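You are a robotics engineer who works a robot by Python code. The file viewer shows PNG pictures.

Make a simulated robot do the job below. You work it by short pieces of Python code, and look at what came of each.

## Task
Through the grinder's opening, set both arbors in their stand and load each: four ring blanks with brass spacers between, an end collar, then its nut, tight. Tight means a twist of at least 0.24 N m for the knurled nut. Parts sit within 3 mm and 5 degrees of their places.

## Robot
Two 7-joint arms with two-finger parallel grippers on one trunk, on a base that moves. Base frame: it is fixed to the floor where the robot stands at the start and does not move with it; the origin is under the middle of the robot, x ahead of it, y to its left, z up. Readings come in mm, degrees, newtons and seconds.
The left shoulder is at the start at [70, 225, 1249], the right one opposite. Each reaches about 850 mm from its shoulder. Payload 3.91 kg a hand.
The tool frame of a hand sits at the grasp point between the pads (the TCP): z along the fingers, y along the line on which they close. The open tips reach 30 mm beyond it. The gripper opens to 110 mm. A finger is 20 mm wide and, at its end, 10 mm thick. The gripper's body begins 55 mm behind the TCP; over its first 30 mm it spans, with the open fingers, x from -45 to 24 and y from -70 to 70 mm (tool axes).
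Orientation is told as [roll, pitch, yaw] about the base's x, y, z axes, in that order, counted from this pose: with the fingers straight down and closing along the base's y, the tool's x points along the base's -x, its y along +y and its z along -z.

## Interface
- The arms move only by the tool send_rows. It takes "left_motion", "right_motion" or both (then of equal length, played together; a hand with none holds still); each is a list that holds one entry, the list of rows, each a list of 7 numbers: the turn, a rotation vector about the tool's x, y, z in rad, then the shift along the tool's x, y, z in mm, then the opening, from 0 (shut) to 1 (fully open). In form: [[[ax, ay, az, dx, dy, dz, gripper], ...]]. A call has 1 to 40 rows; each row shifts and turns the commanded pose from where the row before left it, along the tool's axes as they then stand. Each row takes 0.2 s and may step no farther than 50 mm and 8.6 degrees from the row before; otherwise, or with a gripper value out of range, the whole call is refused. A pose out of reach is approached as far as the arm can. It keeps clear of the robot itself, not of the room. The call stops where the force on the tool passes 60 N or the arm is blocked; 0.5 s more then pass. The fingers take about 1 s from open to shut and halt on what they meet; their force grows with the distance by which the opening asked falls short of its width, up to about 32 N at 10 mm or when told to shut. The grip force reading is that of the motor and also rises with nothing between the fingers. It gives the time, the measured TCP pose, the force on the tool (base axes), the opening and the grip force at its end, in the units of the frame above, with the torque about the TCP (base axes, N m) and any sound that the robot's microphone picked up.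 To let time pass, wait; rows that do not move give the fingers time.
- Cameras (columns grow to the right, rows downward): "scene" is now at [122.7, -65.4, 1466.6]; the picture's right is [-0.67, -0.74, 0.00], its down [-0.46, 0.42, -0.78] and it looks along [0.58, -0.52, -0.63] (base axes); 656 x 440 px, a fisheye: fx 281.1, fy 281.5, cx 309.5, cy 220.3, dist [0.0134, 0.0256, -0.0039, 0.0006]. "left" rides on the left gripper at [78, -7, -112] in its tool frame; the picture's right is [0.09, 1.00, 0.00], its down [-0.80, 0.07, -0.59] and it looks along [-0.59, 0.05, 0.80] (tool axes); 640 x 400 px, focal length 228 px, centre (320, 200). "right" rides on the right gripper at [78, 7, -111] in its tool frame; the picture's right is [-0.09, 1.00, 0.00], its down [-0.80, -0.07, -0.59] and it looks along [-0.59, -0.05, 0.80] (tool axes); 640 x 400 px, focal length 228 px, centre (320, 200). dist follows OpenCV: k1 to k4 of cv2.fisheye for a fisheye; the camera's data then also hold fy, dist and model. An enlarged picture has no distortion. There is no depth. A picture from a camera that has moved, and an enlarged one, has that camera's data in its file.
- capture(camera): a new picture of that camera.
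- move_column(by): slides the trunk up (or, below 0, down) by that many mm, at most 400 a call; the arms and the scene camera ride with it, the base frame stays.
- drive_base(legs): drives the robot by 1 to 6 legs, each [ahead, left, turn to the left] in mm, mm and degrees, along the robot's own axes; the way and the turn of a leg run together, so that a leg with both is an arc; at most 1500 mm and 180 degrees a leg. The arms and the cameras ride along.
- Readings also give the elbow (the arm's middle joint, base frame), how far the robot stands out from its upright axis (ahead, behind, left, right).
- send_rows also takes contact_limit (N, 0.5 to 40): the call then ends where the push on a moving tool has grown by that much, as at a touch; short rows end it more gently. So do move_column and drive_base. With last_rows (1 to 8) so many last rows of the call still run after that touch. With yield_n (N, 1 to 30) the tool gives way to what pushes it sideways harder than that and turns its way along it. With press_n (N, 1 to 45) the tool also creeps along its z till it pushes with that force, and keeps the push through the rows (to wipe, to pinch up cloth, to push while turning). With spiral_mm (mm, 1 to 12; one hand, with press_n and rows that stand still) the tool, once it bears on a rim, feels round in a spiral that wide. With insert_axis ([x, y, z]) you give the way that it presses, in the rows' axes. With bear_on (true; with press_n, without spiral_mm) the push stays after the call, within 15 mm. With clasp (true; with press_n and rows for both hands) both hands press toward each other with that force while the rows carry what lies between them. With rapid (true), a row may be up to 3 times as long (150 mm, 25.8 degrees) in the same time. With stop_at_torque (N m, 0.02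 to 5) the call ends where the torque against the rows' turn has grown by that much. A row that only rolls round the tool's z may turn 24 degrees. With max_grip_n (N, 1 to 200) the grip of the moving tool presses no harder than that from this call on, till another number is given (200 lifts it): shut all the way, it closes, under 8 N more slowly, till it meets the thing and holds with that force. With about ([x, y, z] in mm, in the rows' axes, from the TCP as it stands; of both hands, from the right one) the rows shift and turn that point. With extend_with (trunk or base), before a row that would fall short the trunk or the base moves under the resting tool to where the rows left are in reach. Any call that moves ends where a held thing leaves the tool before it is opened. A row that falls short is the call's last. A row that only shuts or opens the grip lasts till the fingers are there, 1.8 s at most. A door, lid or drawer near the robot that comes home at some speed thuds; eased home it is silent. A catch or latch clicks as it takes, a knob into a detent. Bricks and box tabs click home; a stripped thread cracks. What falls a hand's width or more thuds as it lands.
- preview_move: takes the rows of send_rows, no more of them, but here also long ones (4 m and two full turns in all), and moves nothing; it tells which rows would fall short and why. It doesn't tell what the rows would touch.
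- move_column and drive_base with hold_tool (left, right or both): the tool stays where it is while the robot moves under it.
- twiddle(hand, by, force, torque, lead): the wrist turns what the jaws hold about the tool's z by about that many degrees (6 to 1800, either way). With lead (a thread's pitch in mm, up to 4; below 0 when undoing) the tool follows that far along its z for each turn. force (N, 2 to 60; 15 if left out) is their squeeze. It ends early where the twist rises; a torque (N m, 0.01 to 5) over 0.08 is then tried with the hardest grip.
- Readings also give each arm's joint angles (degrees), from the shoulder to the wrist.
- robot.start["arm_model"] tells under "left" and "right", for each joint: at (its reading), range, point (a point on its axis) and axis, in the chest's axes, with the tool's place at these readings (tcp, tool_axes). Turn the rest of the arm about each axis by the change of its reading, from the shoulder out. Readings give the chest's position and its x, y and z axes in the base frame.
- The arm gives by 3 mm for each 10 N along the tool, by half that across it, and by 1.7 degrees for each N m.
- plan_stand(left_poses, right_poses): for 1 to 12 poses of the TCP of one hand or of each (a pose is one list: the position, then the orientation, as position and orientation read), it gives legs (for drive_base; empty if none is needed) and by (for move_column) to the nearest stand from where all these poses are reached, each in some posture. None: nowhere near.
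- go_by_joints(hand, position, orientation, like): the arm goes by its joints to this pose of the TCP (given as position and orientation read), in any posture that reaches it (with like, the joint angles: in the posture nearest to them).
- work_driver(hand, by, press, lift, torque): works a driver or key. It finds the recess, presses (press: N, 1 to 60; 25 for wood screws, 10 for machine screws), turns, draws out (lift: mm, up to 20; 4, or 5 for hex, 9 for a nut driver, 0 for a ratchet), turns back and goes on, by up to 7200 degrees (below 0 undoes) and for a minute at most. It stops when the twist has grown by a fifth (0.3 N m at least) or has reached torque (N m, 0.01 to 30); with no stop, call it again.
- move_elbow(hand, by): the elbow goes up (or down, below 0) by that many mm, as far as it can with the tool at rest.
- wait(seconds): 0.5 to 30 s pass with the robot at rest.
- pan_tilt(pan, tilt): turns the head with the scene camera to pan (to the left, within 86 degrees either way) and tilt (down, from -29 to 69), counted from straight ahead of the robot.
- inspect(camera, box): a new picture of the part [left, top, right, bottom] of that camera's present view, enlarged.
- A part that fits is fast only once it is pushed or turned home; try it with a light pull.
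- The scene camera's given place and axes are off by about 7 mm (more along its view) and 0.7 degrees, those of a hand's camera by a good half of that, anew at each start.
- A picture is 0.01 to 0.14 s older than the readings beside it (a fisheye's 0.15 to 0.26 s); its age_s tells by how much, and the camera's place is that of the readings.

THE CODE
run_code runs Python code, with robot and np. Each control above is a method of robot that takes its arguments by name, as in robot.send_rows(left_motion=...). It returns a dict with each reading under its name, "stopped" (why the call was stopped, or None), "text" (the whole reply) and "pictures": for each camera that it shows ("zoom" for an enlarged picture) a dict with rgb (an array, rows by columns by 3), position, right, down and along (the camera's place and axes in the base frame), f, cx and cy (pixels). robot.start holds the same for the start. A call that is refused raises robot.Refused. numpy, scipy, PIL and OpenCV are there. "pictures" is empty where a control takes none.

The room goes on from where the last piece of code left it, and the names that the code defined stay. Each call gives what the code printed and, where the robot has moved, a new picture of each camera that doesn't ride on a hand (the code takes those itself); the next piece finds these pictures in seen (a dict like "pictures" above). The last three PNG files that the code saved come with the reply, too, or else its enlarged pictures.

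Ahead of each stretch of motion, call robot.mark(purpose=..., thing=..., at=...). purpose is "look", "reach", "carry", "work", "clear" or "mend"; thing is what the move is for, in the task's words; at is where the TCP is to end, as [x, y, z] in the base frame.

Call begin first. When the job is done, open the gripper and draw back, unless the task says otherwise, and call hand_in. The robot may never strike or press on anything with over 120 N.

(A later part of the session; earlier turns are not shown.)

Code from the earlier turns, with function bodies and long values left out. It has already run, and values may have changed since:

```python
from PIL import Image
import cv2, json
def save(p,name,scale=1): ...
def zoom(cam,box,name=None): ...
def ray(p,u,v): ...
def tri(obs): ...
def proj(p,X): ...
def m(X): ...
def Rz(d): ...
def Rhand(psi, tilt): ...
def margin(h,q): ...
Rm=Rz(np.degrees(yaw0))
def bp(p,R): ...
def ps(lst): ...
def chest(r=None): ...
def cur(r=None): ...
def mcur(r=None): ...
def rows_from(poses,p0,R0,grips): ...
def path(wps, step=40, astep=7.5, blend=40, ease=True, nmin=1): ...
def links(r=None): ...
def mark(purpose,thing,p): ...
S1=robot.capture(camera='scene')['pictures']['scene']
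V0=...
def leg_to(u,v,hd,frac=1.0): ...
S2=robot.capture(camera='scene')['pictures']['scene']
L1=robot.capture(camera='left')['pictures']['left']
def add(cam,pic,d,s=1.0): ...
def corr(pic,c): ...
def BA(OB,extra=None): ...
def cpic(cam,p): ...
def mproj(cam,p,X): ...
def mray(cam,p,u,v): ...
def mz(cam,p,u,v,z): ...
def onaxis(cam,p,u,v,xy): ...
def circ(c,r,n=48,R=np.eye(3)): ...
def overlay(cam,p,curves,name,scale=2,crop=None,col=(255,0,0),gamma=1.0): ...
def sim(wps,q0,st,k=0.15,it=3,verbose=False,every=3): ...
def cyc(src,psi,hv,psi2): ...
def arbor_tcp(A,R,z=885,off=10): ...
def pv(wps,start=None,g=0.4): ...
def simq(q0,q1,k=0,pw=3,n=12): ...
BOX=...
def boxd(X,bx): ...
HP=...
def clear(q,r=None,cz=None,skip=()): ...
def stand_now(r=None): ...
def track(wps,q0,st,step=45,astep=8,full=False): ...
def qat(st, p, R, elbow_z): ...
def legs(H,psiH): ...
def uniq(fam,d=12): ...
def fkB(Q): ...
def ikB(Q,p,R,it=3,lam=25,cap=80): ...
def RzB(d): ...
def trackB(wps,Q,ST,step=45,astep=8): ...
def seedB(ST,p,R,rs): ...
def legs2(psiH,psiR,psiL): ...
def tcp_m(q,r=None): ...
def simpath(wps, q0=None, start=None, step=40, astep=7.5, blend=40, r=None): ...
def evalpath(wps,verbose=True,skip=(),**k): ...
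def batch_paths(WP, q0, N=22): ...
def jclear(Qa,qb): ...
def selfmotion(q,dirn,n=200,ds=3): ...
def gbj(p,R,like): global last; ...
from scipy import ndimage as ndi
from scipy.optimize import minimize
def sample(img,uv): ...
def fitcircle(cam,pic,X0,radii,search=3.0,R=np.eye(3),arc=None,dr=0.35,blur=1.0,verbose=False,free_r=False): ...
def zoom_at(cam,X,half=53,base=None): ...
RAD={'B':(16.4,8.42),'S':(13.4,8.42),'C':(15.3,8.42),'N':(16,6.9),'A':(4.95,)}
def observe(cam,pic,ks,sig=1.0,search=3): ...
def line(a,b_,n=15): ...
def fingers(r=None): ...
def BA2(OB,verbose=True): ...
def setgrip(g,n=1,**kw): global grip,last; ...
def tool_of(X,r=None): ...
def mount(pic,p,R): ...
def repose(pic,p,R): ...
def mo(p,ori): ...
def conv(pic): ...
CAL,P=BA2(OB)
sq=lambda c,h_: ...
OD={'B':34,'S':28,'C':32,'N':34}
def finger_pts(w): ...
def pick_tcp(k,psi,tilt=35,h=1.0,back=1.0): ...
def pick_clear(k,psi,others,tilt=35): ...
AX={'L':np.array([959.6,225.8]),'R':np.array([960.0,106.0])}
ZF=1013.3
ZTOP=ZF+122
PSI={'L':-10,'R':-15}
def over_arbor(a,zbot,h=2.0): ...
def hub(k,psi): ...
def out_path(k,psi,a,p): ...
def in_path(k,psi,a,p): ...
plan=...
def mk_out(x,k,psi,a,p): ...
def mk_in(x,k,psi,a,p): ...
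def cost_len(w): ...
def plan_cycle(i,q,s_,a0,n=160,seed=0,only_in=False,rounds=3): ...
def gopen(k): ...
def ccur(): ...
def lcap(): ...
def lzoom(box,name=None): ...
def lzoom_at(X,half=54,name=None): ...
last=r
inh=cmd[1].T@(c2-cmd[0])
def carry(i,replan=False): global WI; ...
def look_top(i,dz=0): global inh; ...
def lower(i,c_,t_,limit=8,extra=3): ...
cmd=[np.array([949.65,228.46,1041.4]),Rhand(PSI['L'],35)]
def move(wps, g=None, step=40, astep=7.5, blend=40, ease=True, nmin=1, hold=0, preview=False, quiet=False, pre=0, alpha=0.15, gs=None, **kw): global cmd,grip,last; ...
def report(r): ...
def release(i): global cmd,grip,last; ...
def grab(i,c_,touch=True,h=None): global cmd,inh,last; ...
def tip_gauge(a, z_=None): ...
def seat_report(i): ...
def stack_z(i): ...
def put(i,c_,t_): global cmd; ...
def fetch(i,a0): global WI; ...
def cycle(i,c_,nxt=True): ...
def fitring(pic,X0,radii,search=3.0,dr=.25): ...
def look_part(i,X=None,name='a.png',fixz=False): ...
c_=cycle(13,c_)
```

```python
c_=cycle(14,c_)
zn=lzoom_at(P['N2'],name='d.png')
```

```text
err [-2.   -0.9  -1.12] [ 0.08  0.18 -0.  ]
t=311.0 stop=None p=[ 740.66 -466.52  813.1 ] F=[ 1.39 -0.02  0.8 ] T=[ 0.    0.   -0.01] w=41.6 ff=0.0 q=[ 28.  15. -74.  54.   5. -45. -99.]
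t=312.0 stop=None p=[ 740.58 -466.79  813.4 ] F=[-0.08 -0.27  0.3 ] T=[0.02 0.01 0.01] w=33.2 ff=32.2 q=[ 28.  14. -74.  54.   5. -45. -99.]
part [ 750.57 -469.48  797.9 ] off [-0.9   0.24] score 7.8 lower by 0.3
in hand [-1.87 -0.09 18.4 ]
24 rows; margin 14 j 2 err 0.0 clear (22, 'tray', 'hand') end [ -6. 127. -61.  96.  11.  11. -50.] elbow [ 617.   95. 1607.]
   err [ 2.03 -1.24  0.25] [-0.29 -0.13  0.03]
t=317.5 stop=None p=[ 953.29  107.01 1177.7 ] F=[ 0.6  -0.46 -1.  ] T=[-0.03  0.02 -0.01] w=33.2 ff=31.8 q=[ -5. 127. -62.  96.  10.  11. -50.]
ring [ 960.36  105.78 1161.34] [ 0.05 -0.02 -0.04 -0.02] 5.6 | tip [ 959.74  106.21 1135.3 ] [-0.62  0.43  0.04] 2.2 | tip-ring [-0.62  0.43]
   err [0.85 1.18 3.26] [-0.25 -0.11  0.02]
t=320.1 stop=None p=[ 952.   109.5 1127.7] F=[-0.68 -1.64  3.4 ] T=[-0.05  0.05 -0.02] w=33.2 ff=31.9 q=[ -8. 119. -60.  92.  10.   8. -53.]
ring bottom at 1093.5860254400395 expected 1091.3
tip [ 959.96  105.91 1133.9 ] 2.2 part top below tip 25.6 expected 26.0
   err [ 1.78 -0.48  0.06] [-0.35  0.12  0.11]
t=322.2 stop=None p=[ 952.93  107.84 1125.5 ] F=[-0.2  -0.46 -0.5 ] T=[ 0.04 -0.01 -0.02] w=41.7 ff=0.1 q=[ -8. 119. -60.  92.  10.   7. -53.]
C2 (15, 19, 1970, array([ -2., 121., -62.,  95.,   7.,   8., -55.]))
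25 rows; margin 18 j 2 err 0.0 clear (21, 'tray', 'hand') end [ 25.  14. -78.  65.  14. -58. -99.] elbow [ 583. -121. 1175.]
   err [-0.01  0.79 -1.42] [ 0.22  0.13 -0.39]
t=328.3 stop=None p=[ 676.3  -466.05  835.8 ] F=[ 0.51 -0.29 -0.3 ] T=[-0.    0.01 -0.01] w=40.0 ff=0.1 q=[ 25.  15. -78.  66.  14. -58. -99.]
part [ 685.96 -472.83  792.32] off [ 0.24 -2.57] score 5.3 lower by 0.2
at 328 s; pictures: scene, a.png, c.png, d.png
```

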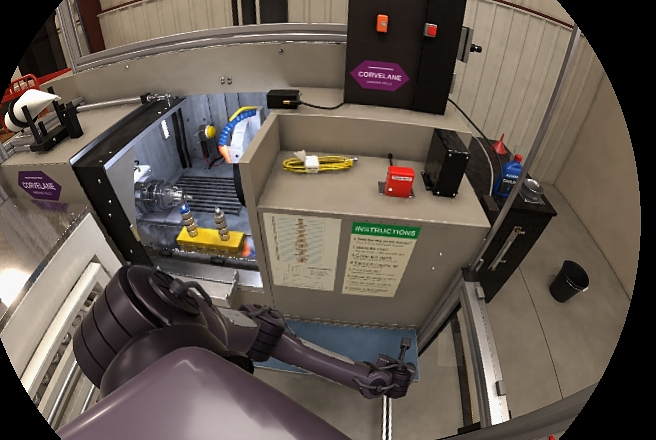

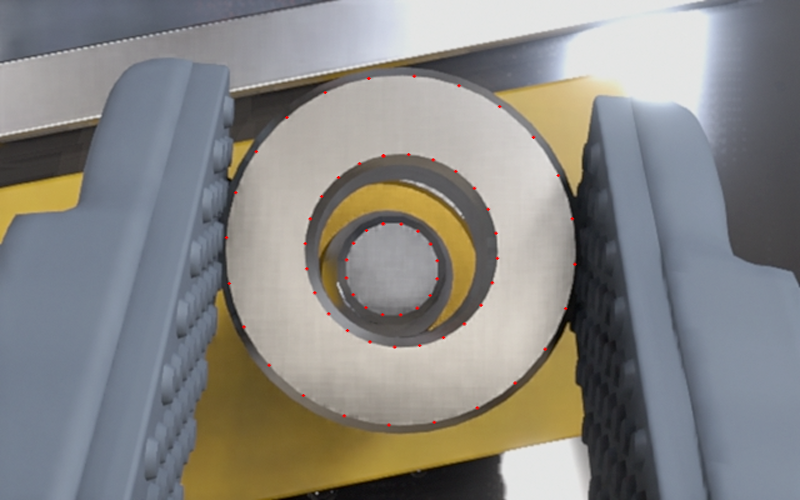

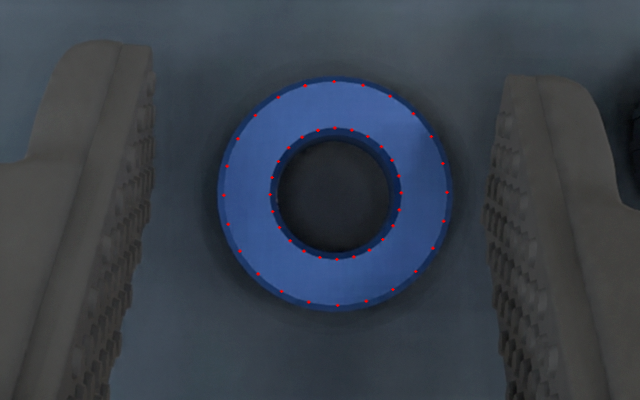

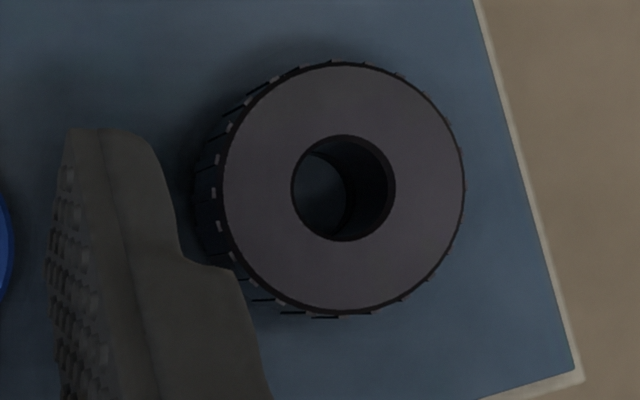

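```python
cn,s,x=fitring(zn,P['N2'],(16.0,7.0),search=4);print(cn,s,x, cn[:2]-(c_[:2]-P['C2'][:2]))
print(fitcircle('left',zn,cn,(16.0,7.0),dr=.2,free_r=True,search=.5))
overlay('left',zn,[circ(cn,16,24),circ(cn,7,24),circ(cn-[0,0,17],17,36),circ(cn-[0,0,17],6.3,24)],'d.png',1.5,gamma=.6)
cycle(15,c_,nxt=False)
```

```text
[ 677.1  -532.38  796.92] 5.937399395320943 [ 0.75 -3.08  3.43] [ 676.86 -529.81]
(array([ 677.11, -532.39,  796.92]), np.float64(4.318469951185216), array([ 0.  , -0.01,  0.32,  0.19]))
   err [-0.22 -1.18  0.58] [ 0.22  0.13 -0.39]
t=329.5 stop=None p=[ 676.61 -470.7   813.8 ] F=[-0.07 -1.3   0.5 ] T=[-0.01  0.    0.01] w=40.0 ff=0.1 q=[ 25.  11. -79.  58.  14. -53. -98.]
t=330.0 stop=None p=[ 676.86 -470.33  814.1 ] F=[-1.45  0.33  0.7 ] T=[ 0.01 -0.   -0.01] w=30.7 ff=31.5 q=[ 25.  12. -79.  58.  14. -53. -97.]
part [ 685.71 -472.78  792.32] off [-0.25  0.06] score 5.8 lower by 0.8
in hand [-4.3  -0.15 22.61]
25 rows; margin 15 j 2 err 0.0 clear (33, 'tray', 'hand') end [ -0. 125. -62.  96.   6.  11. -53.] elbow [ 608.  108. 1601.]
   err [ 0.72  1.99 -1.08] [ 0.13 -0.14  0.31]
t=335.7 stop=None p=[ 951.56  110.29 1175.5 ] F=[ 0.39 -0.7   0.2 ] T=[0.03 0.01 0.03] w=30.6 ff=31.7 q=[ -1. 126. -63.  96.   7.  11. -52.]
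ring [ 960.18  106.34 1155.44] [ 0.07  0.03 -0.09 -0.03] 3.8 | tip [ 961.13  104.41 1135.3 ] [ 0.94 -1.93  0.07] 2.5 | tip-ring [ 0.94 -1.93]
   err [ 0.65 -0.24  1.22] [ 0.11 -0.12  0.07]
t=337.5 stop=None p=[ 951.64  107.69 1142.8 ] F=[-0.85 -0.94  3.  ] T=[-0.04  0.06 -0.02] w=30.6 ff=32.8 q=[ -3. 121. -62.  94.   8.   8. -54.]
ring bottom at 1109.5320677697937 expected 1109.3
tip [ 960.34  105.52 1134.19] 2.2 part top below tip 13.6 expected 13.7
   err [-0.11 -0.32 -0.48] [0.01 0.12 0.05]
t=339.3 stop=None p=[ 950.88  107.61 1142.1 ] F=[ 0.26  1.18 -0.5 ] T=[-0.01  0.   -0.01] w=40.3 ff=0.1 q=[ -3. 121. -62.  95.   8.   8. -54.]
at 339 s; pictures: scene, d.png, b.png, a.png
```

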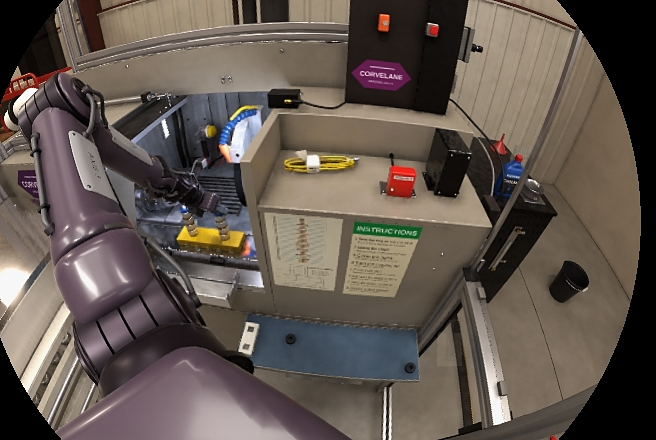

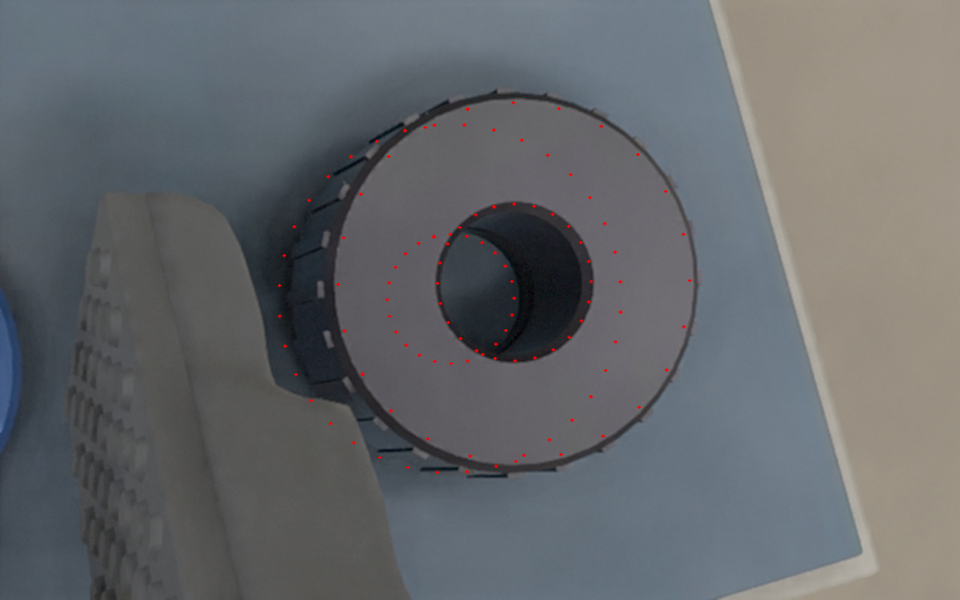

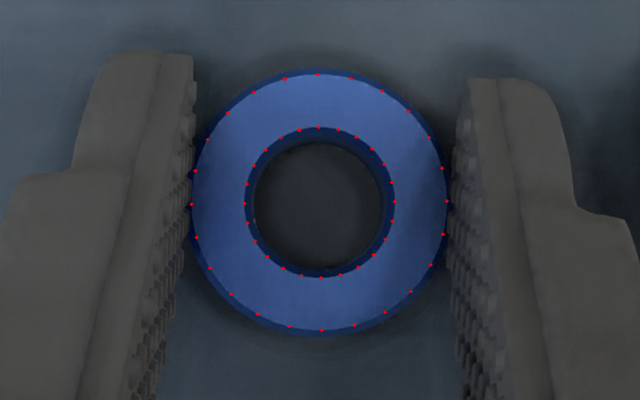

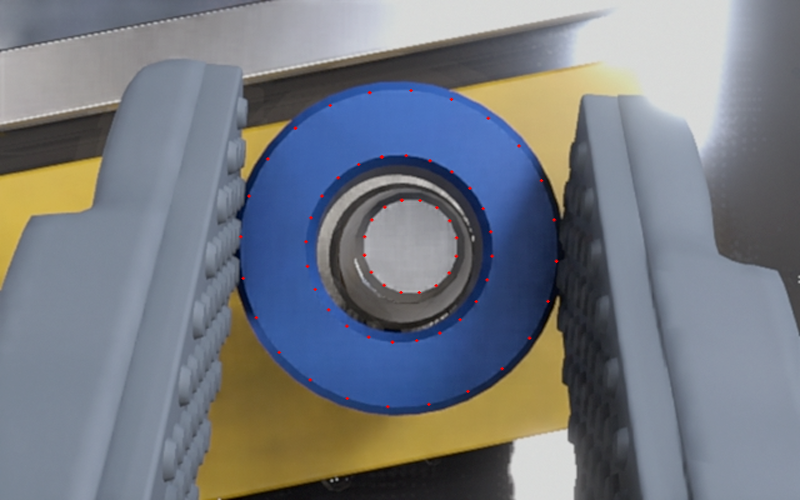

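```python
zf1=zoom('scene',[400,240,540,420],'a.png');S4=robot.capture(camera='scene')['pictures']['scene']
def crop(p,box,name,s):
    im=np.asarray(p['rgb']).astype(np.uint8)[box[1]:box[3],box[0]:box[2]];Image.fromarray(cv2.resize(np.ascontiguousarray(im),None,fx=s,fy=s,interpolation=cv2.INTER_CUBIC)).save(name)
crop(S2,(215,150,415,300),'b.png',6);crop(L1,(0,40,400,280),'c.png',3)
```

```text
at 339 s; pictures: a.png, b.png, c.png
```

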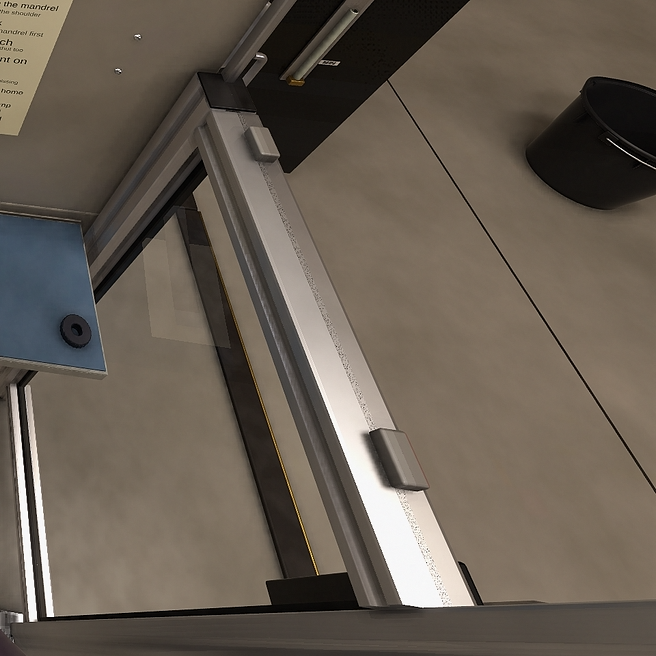

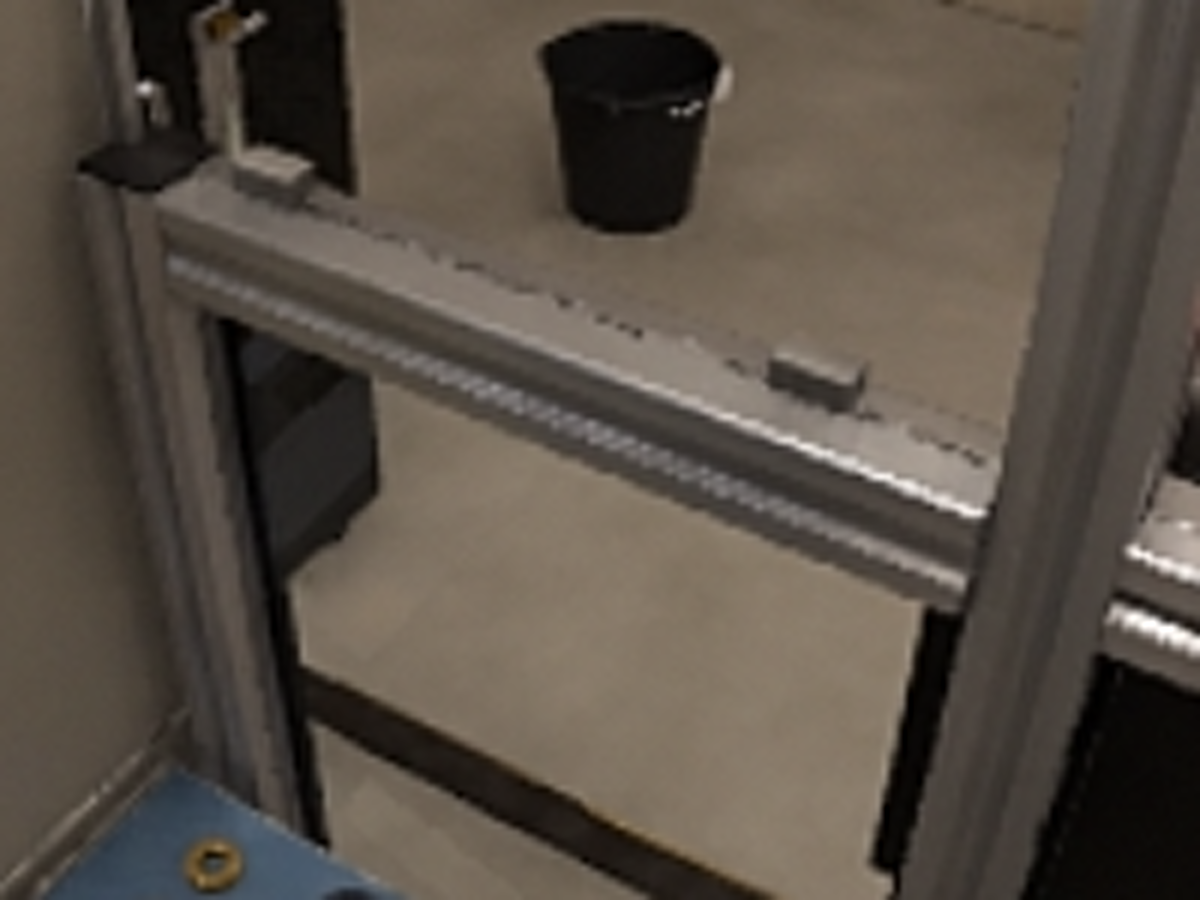

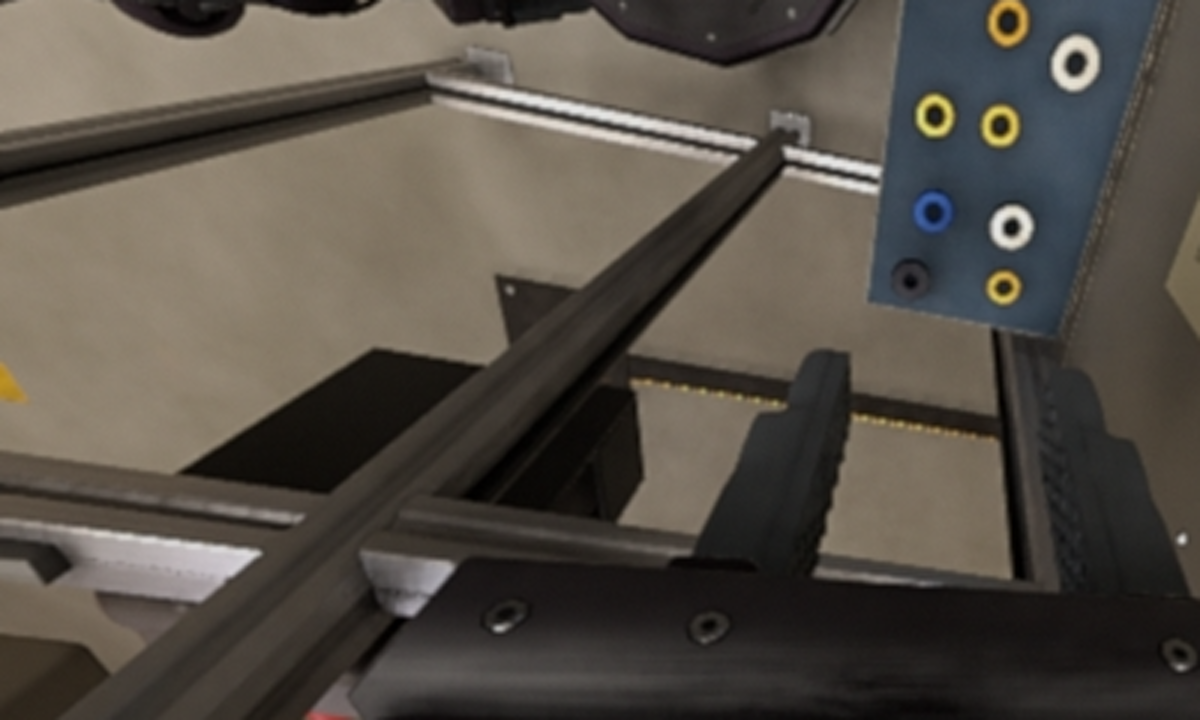

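```python
c6=lambda x,y:(215+(x+.5)/6-.5,150+(y+.5)/6-.5)
cs2=cpic('scene',S2);cz=cpic('scene',zf1);cs1=cpic('scene',S1);cl1=cpic('left',conv(L1))
for n,a,b_ in [('cap inner front',c6(150,188),(211,107)),('cap inner back',c6(82,163),(199,72)),('rail top inner',c6(160,197),(215,113)),('rail bottom inner',c6(175,298),(197,127)),('clip2 near',c6(835,380),(392,488)),('clip2 far',c6(770,357),(369,432)),('rail at post',c6(985,515),(400,604))]:
    X,e=tri([(cs2,*a),(cz,*b_)]);print(n,m(X),e)
def plane_line(views):
    A=[];bb=[]
    for p,a,b_ in views:
        o,w1=ray(p,*a);_,w2=ray(p,*b_);n=m(np.cross(w1,w2));n/=np.linalg.norm(n);A.append(n);bb.append(n@m(o))
    A=np.array(A);bb=np.array(bb);return [np.linalg.lstsq(A[:,1:],bb-A[:,0]*u,rcond=None)[0] for u in(500,680,780)]
print('top inner edge',plane_line([(cs2,c6(160,197),c6(985,515)),(cz,(215,113),(400,604))]))
print('bottom inner edge',plane_line([(cs2,c6(215,315),c6(925,603)),(cz,(197,135),(358,604)),(cl1,(470/3,40+500/3),(1015/3,40+578/3))]))
print('shelf right end',mz('scene',zf1,80,222,781),mz('scene',zf1,106,372,781))
```

```text
cap inner front [ 770.64 -574.31 1144.58] [0.43 0.43]
cap inner back [ 815.98 -579.25 1139.42] [0.98 0.98]
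rail top inner [ 769.2  -578.79 1138.85] [0.67 0.67]
rail bottom inner [ 801.52 -603.02 1065.04] [1.72 1.72]
clip2 near [ 490.24 -580.11 1167.59] [2.3 2.3]
clip2 far [ 517.07 -585.69 1161.33] [0.2 0.2]
rail at post [ 439.14 -576.58 1141.77] [0.34 0.34]
top inner edge [array([-576.89, 1141.35]), array([-579.38, 1138.3 ]), array([-580.76, 1136.6 ])]
bottom inner edge [array([-584.39, 1088.16]), array([-589.06, 1081.01]), array([-591.65, 1077.04])]
shelf right end [ 821.89 -562.06  781.  ] [ 639.46 -562.3   781.  ]
at 339 s; pictures: none, as the robot has not moved
```

```python
HP=np.vstack([HP,[[-70,y,z,0] for y in(-25,25) for z in(-120,-165)]])
HP[:,1]=np.where(np.abs(HP[:,1])>=68,np.sign(HP[:,1])*65,HP[:,1])
BOX['wallR'][0][0]=822;BOX['low'][0][0]=822;BOX['side'][0][0]=821
BOX['stackR']=([942,88,1000],[978,124,1137])
ZSH=781.0
RN=Rhand(90,0);N1=P['N1'].copy();gN1=np.array([N1[0],N1[1],ZSH+33.0]);preN=gN1+[0,0,26]
hovL=np.array([*AX['L'],ZTOP+8+33])
def mk_n(x,s_):
    d=Rz(PSI['R'])[:,0];b0=s_[0]-d*50+[0,0,8]
    A=np.array([730+90*x[0],40+90*x[1],1085+70*x[2]]);B_=np.array([690+45*x[3],-130+90*x[4],1030+70*x[5]])
    out=[(b0,s_[1]),(A,Rhand(0+50*x[6],10+25*x[7])),(B_,Rhand(60+30*x[8],12*x[9])),(np.array([735,-138,930.]),RN),(preN,RN)]
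    A2_=np.array([700+35*x[10],-135+45*x[11],1050+30*x[12]]);B2=np.array([730+100*x[13],60+140*x[14],1075+70*x[15]])
    psiL=90+50*x[16];RL=Rhand(psiL,0)
    inn=[(gN1+[-3,0,60],RN),(A2_,RN),(B2,Rhand(90+(psiL-90)*x[17],0)),(hovL+[-50,-10,14],RL),(hovL,RL)]
    return out,inn
def cem(make,score,nd,n=200,rounds=4,N=60,q=None,seed=0):
    rs=np.random.RandomState(seed);sd=None;best=None;q=np.array(last['left_joint angles']) if q is None else q
    for it in range(rounds):
        X=rs.rand(n,nd) if sd is None else np.clip(mu+sd*rs.randn(n,nd),0,1)
        WP=[make(x) for x in X];w,cl,Q,pts=batch_paths(WP,q,N=N);ln=np.array([cost_len(x) for x in WP])
        sc=score(w,cl,Q,ln);j=sc.argmax();el=np.argsort(-sc)[:20];mu=X[el].mean(0);sd=X[el].std(0)+.03
        if best is None or sc[j]>best[0]:best=(sc[j],X[j],(round(w[j]),round(cl[j]),round(ln[j]),np.round(Q[j]),np.round(pts[j,3]),np.round(pts[j,4])))
    print(best[2]);return best[1]
s_=tuple(cmd)
st_boxes={k:BOX.pop(k) for k in('stackL','stackR')}
x=cem(lambda x:(lambda o,i_:[s_]+o+[(gN1,RN)]+i_+[(hovL-[0,0,22],i_[-1][1])])(*mk_n(x,s_)),lambda w,cl,Q,ln:np.minimum(w,18)-0.02*ln-np.maximum(15-cl,0)*2,18)
wo,wi=mk_n(x,s_);print([np.round(w[0]).tolist() for w in wo+wi],90+50*x[16])
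_,_,Qs=evalpath(wo+[(gN1,RN)],start=s_,blend=[15,40,40,40,0],skip=('shelf',));print([clear(q,skip=('shelf',))[0] for q in Qs])
_,_,Qs=evalpath(wi+[(hovL-[0,0,22],wi[-1][1])],q0=Qs[-1],start=(gN1,RN),blend=[30,30,40,25,0],skip=('shelf',));print([clear(q,skip=('shelf',))[0] for q in Qs])
_=move(wo+[(gN1,RN)],blend=[15,40,40,40,0],preview=True)
pv(wo+[(gN1,RN)]+wi+[(hovL-[0,0,22],wi[-1][1])],start=s_)
```

```text
(18, 4, 1612, array([-45., 113., -20.,  47., -40.,  53.,  48.]), array([ 687.,   84., 1504.]), array([ 933.,  172., 1389.]))
[[903.0, 121.0, 1151.0], [820.0, 105.0, 1106.0], [721.0, -59.0, 1036.0], [735.0, -138.0, 930.0], [741.0, -140.0, 840.0], [738.0, -140.0, 874.0], [708.0, -109.0, 1057.0], [774.0, 81.0, 1113.0], [910.0, 216.0, 1190.0], [960.0, 226.0, 1176.0]] 111.89533517515548
23 rows; margin 19 j 2 err 0.0 clear (4, 'wallR', 'fore') end [ 13.  53. -53.  76. -47. -27.  34.] elbow [ 628.   64. 1254.]
[88, 94, 90, 86, 77, 69, 60, 50, 40, 31, 29, 24, 15, 12, 18, 21, 24, 16, 9, 5, 4, 5, 7]
20 rows; margin 19 j 4 err 0.0 clear (5, 'wallR', 'fore') end [-45. 112. -19.  46. -41.  53.  47.] elbow [ 687.   84. 1503.]
[6, 5, 9, 14, 22, 31, 39, 34, 20, 7, 31, 42, 70, 84, 80, 56, 33, 15, 8, 8]
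23 rows: every row is in reach
every row is in reach
at 339 s; pictures: scene
```

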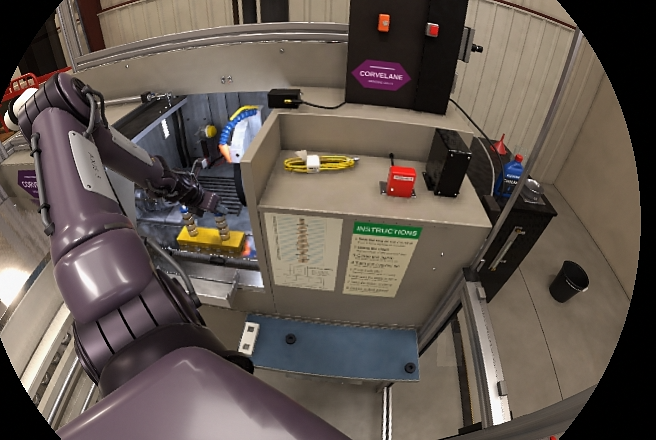

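```python
zhh=zoom('scene',[95,85,215,215],'a.png');save(V0['open2'],'b.png',2)
for nm,pp in(('N1',gN1),('L',hovL),('R',np.array([*AX['R'],hovL[2]]))):
    print(nm)
    q=Qs[-1] if nm!='N1' else np.array([13,53,-53,76,-47,-27,34.])
    c,Rc=chest();T=Rm.T@Rc;o=Rm.T@c
    q=ikB(q[None],(T.T@(pp-o))[None],(T.T@RN)[None],it=30,cap=15)[0][0]
    F=np.vstack([selfmotion(q,-1,n=60)[::-1],[q],selfmotion(q,1,n=60)])
    for qq in F[::6]: pts=tcp_m(qq)[2];print('  ',np.round(qq),np.round(pts[3]),np.round(pts[4]),round(margin('left',qq)))
```

```text
N1
   [-10.  -4.  26.  81.  -2. -71. -77.] [ 414.  -75. 1142.] [ 672. -124. 1029.] 19
   [-11.   0.  24.  81. -13. -70. -64.] [ 421.  -55. 1142.] [ 678. -109. 1030.] 23
   [-12.   5.  21.  80. -24. -69. -50.] [ 432.  -35. 1145.] [ 687.  -96. 1031.] 28
   [-12.  10.  17.  78. -34. -66. -37.] [ 448.  -14. 1149.] [ 700.  -85. 1034.] 33
   [-12.  17.  12.  77. -42. -62. -24.] [ 469.    8. 1156.] [ 714.  -79. 1039.] 40
   [-11.  23.   5.  76. -47. -57. -11.] [ 494.   29. 1167.] [ 729.  -78. 1045.] 37
   [ -9.  31.  -4.  75. -51. -51.   0.] [ 522.   47. 1181.] [ 741.  -82. 1051.] 33
   [ -6.  38. -15.  75. -52. -44.  11.] [ 551.   60. 1199.] [ 751.  -89. 1058.] 32
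   [ -1.  44. -27.  75. -51. -38.  20.] [ 580.   66. 1218.] [ 756.  -97. 1063.] 33
   [  5.  49. -40.  75. -49. -32.  27.] [ 606.   67. 1236.] [ 759. -105. 1068.] 35
   [ 13.  53. -53.  76. -47. -27.  34.] [ 629.   64. 1254.] [ 760. -112. 1071.] 37
   [ 21.  55. -67.  77. -44. -23.  40.] [ 649.   57. 1270.] [ 760. -118. 1073.] 40
   [ 30.  56. -80.  77. -41. -19.  46.] [ 666.   48. 1284.] [ 759. -123. 1075.] 43
   [ 39.  57. -94.  78. -38. -16.  52.] [ 682.   36. 1298.] [ 757. -127. 1076.] 46
   [  48.   55. -108.   78.  -34.  -13.   57.] [ 696.   21. 1311.] [ 755. -131. 1077.] 39
   [  57.   53. -121.   79.  -30.  -10.   63.] [ 709.    3. 1325.] [ 752. -134. 1078.] 26
   [  64.   49. -134.   80.  -25.   -7.   70.] [ 721.  -20. 1337.] [ 750. -137. 1078.] 13
   [  70.   44. -147.   80.  -19.   -5.   78.] [ 731.  -48. 1349.] [ 747. -139. 1079.] 0
L
   [-65. 109.  19.  27. -72.  45.  -4.] [ 698.   77. 1466.] [ 963.  172. 1419.] 1
   [-57. 109.   7.  33. -66.  48.   2.] [ 693.   83. 1479.] [ 957.  170. 1417.] 9
   [-49. 110.  -5.  39. -59.  50.   9.] [ 689.   85. 1492.] [ 950.  169. 1414.] 17
   [-43. 112. -16.  44. -51.  53.  17.] [ 685.   85. 1505.] [ 942.  169. 1412.] 23
   [-40. 115. -25.  48. -40.  55.  26.] [ 684.   82. 1518.] [ 932.  171. 1409.] 26
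   [-38. 117. -33.  52. -28.  57.  36.] [ 683.   77. 1529.] [ 923.  175. 1408.] 28
   [-39. 119. -39.  54. -16.  58.  46.] [ 685.   70. 1536.] [ 914.  182. 1406.] 27
   [-41. 121. -44.  55.  -2.  58.  57.] [ 689.   63. 1539.] [ 906.  191. 1406.] 25
   [-44. 122. -48.  54.  11.  58.  68.] [ 693.   56. 1538.] [ 901.  202. 1406.] 22
   [-48. 123. -52.  53.  25.  57.  78.] [ 698.   51. 1532.] [ 898.  213. 1407.] 18
   [-53. 123. -54.  49.  37.  55.  89.] [ 704.   48. 1521.] [ 898.  225. 1409.] 13
   [-58. 122. -57.  44.  50.  53.  99.] [ 708.   48. 1507.] [ 900.  236. 1411.] 8
   [-64. 120. -58.  38.  61.  50. 110.] [ 710.   51. 1490.] [ 906.  245. 1415.] 2
R
   [-56. 100.  44.  53. -84.  12.   9.] [ 674.  110. 1466.] [ 958.   91. 1440.] 0
   [-47. 102.  30.  55. -81.  16.  11.] [ 674.  108. 1477.] [ 956.   85. 1438.] 3
   [-39. 105.  16.  57. -76.  22.  14.] [ 674.  104. 1492.] [ 953.   79. 1436.] 8
   [-34. 109.   4.  60. -69.  29.  19.] [ 674.   98. 1510.] [ 948.   72. 1432.] 15
   [-31. 114.  -7.  64. -61.  35.  26.] [ 675.   88. 1530.] [ 941.   67. 1428.] 23
   [-31. 119. -16.  67. -50.  41.  34.] [ 677.   74. 1549.] [ 933.   65. 1423.] 28
   [-32. 124. -24.  70. -38.  45.  42.] [ 679.   59. 1565.] [ 924.   67. 1420.] 23
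   [-34. 128. -30.  72. -25.  47.  52.] [ 682.   41. 1577.] [ 917.   72. 1417.] 19
   [-36. 132. -36.  73. -12.  49.  61.] [ 687.   23. 1585.] [ 911.   79. 1416.] 15
   [-40. 135. -41.  74.   1.  49.  70.] [ 693.    4. 1587.] [ 906.   87. 1415.] 12
   [-44. 138. -46.  73.  15.  48.  80.] [ 701.  -13. 1584.] [ 905.   96. 1416.] 9
   [-49. 141. -51.  72.  28.  47.  90.] [ 710.  -30. 1575.] [ 905.  106. 1418.] 6
   [-55. 143. -55.  69.  41.  44.  99.] [ 719.  -45. 1562.] [ 909.  114. 1420.] 4
   [-61. 144. -61.  66.  53.  39. 108.] [ 727.  -59. 1544.] [ 915.  121. 1424.] 3
at 339 s; pictures: a.png, b.png
```

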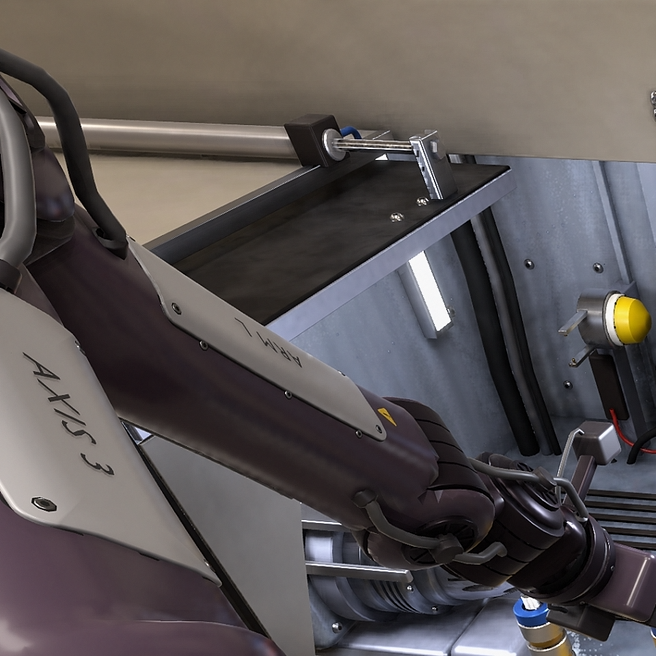

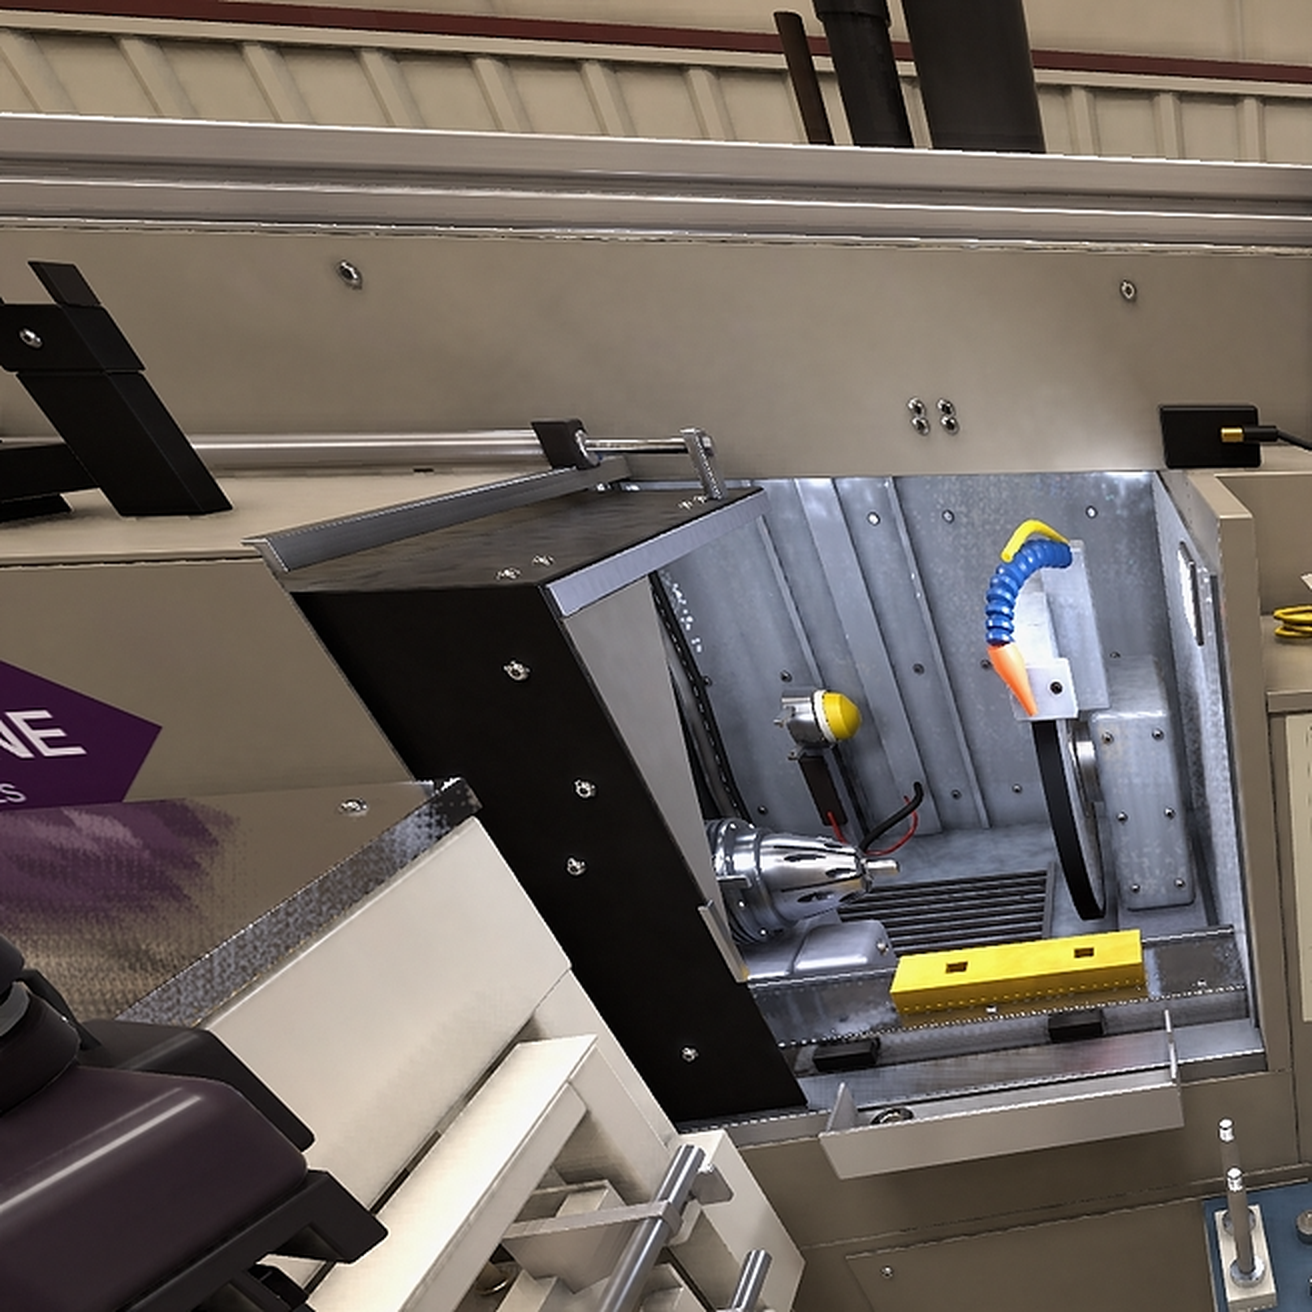

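```python
BOX['stackL']=st_boxes['stackL']
P['N2']=np.array([676.9,-530.3,796.9]);RAD['N']=(16.3,7.17)
plan+= [('N1','L',-15),('N2','R',-45)]
def stack_z(i): return ZF+sum([18,8,18,8,18,8,18,12.3][:i%8]) if i<16 else ZTOP-4
def gopen(k): return (OD[k[0]]+(9 if k[0]=='N' else 8))/110
BOX.pop('stackL')
c_=fetch(16,'R')
```

```text
N1 (16, 15, 1383, array([ -4., 120., -74.,  80.,  20.,  19., -47.]))
16 rows; margin 17 j 4 err 0.0 clear (15, 'tray', 'hand') end [ 13.  62. -86.  93.  23. -41. -85.] elbow [ 629.   95. 1284.]
   err [ 0.23 -0.73 -1.22] [-0.24  0.06 -0.17]
t=343.0 stop=None p=[ 731.65 -138.23  836.  ] F=[-0.26 -0.15 -0.5 ] T=[0.   0.01 0.  ] w=43.3 ff=0.0 q=[ 12.  62. -86.  93.  23. -40. -86.]
part [ 742.39 -139.55  796.9 ] off [1.3  0.55] score 5.2 lower by 0.7
at 343 s; pictures: scene, c.png
```

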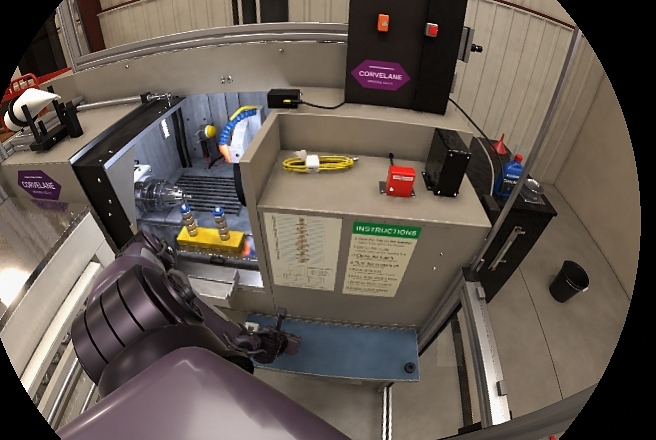

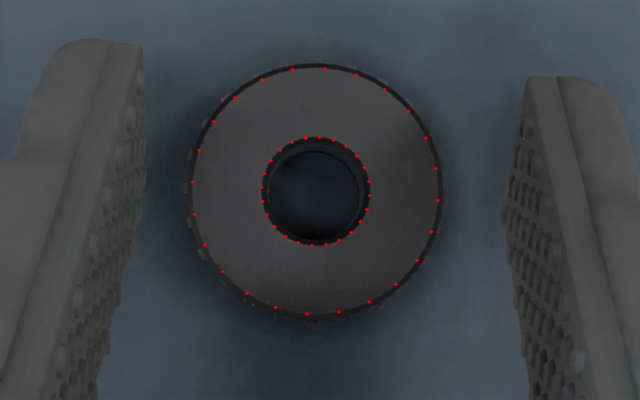

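```python
c2=grab(16,c_,touch=False,h=2.5)
PSI['L']=20
(_,WI),inf=plan_cycle(16,np.array(last['left_joint angles']),tuple(cmd),'R',only_in=True);print(inf)
def look_top(i,dz=0):
    k,a,psi=plan[i];X=cmd[0]+cmd[1]@inh
    z_=lzoom_at(X);c_,s,x=fitcircle('left',z_,X,RAD[k[0]],dr=.2,free_r=True,search=.6)
    t_,s2,x2=fitcircle('left',z_,[*c_[:2],ZTOP],RAD['A'],dr=.2,free_r=False,search=2.5)
    print('ring',c_,x,round(s,1),'| tip',t_,x2,round(s2,1),'| tip-ring',(t_-c_)[:2])
    overlay('left',z_,[circ(c_,r+d,24) for r,d in zip(RAD[k[0]],x[2:])]+[circ(t_,RAD['A'][0],16)],'a.png',2,gamma=.8)
    return c_,t_
c_,t_=carry(16)
```

```text
err [-0.04 -0.69 -1.12] [-0.24  0.06 -0.27]
t=344.2 stop=None p=[ 732.97 -137.72  812.6 ] F=[-0.51 -0.52  0.1 ] T=[ 0.03 -0.01 -0.03] w=43.3 ff=0.0 q=[ 11.  58. -86.  87.  23. -38. -85.]
t=345.1 stop=None p=[ 732.95 -138.3   813.  ] F=[ 0.34 -0.61  1.8 ] T=[-0.06  0.    0.  ] w=32.7 ff=31.5 q=[ 11.  58. -85.  87.  23. -39. -85.]
part [ 742.76 -139.67  796.9 ] off [ 0.36 -0.13] score 5.8 lower by 1.5
in hand [-1.3  -0.09 19.43]
(16, 25, 773, array([ -2., 123., -63.,  89.,  -7.,   2., -26.]))
19 rows; margin 16 j 2 err 0.0 clear (24, 'tray', 'hand') end [ -2. 124. -64.  90.  -7.   4. -26.] elbow [ 611.  112. 1594.]
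   err [-1.02 -1.2  -0.86] [ 0.03 -0.09 -0.  ]
t=349.4 stop=None p=[ 949.13  221.07 1176.1 ] F=[-0.53 -0.07 -0.9 ] T=[-0.04  0.01  0.03] w=32.7 ff=32.1 q=[ -1. 125. -65.  90.  -6.   3. -26.]
ring [ 959.39  225.62 1160.17] [-0.06 -0.    0.45 -0.04] 4.6 | tip [ 960.35  226.09 1135.3 ] [0.96 0.47] 2.0 | tip-ring [0.96 0.47]
at 349 s; pictures: scene, b.png, a.png
```

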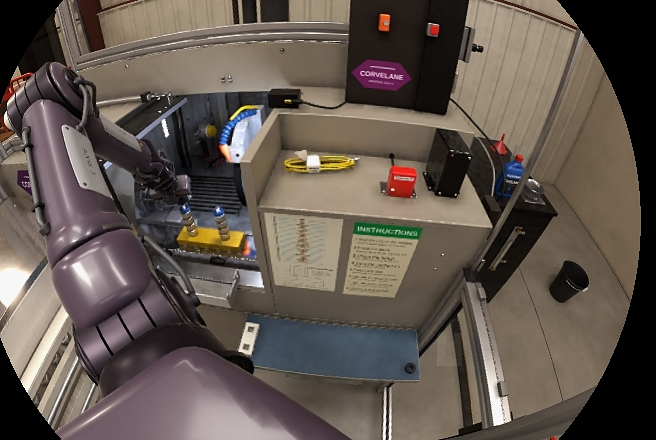

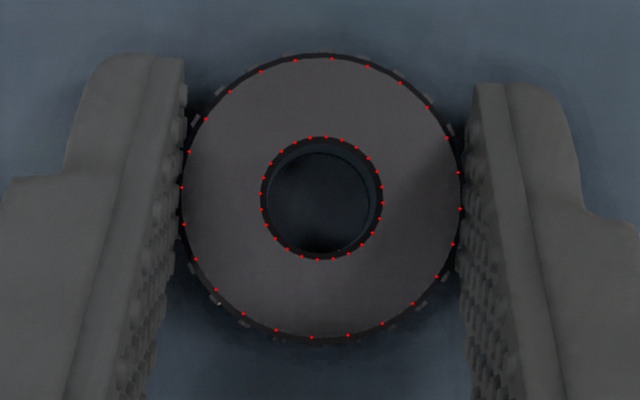

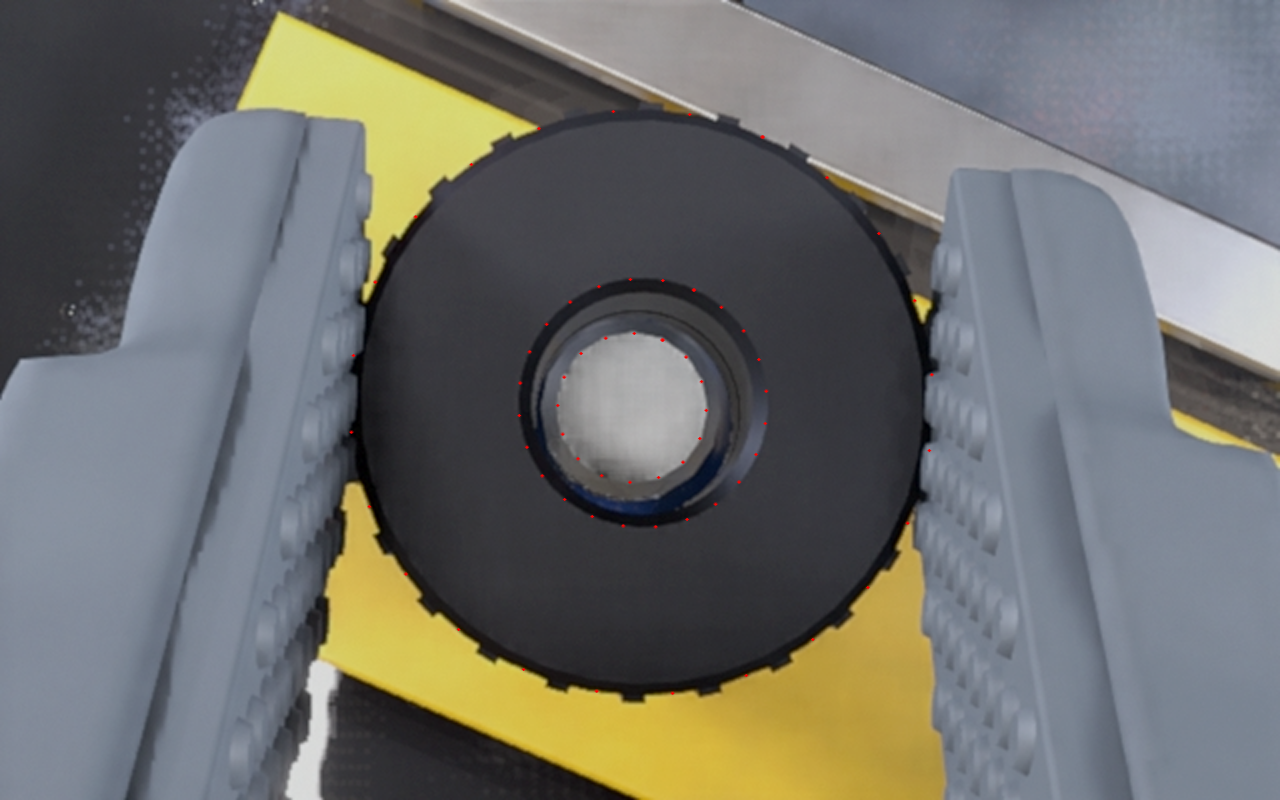

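```python
cmd[0]=cmd[0]-np.r_[t_[:2]-AX['L'],0]*.8
d=np.r_[(t_-c_)[:2],0];p,R=cmd;p_h=p.copy()
mark('carry','knurled nut',p+d+[0,0,-12])
r=move([(p+d+[0,0,-3],R),(p+d+[0,0,-24],R)],step=1.5,blend=0,ease=False,contact_limit=4)
print('went down',p_h[2]-cmd[0][2])
T_,s=tip_gauge('L');top=(cmd[0]+cmd[1]@inh);print('tip',T_,s,'nut top',top)
c_,t_=look_top(16)
zs_=zoom_at('scene',[*AX['L'],ZTOP],half=18);save(zs_,'b.png')
```

```text
t=352.2 stop=stopped in row 12 (left hand): the force on the tool changed by as much as was asked; the commanded pose now lies on the row's line, as far along as the tool got p=[ 950.25  222.15 1161.9 ] F=[-1.31  0.3   0.3 ] T=[0.01 0.08 0.  ] w=32.7 ff=31.8 q=[ -1. 122. -64.  89.  -6.   2. -27.]
went down 14.928761741575954
tip [ 959.66  225.9  1137.8 ] 2.6498859098267613 nut top [ 959.81  225.86 1145.25]
ring [ 959.76  225.87 1145.25] [-0.05  0.01  0.45 -0.05] 4.5 | tip [ 959.81  225.86 1135.3 ] [ 0.05 -0.  ] 3.7 | tip-ring [ 0.05 -0.  ]
at 352 s; pictures: scene, a.png, b.png
```

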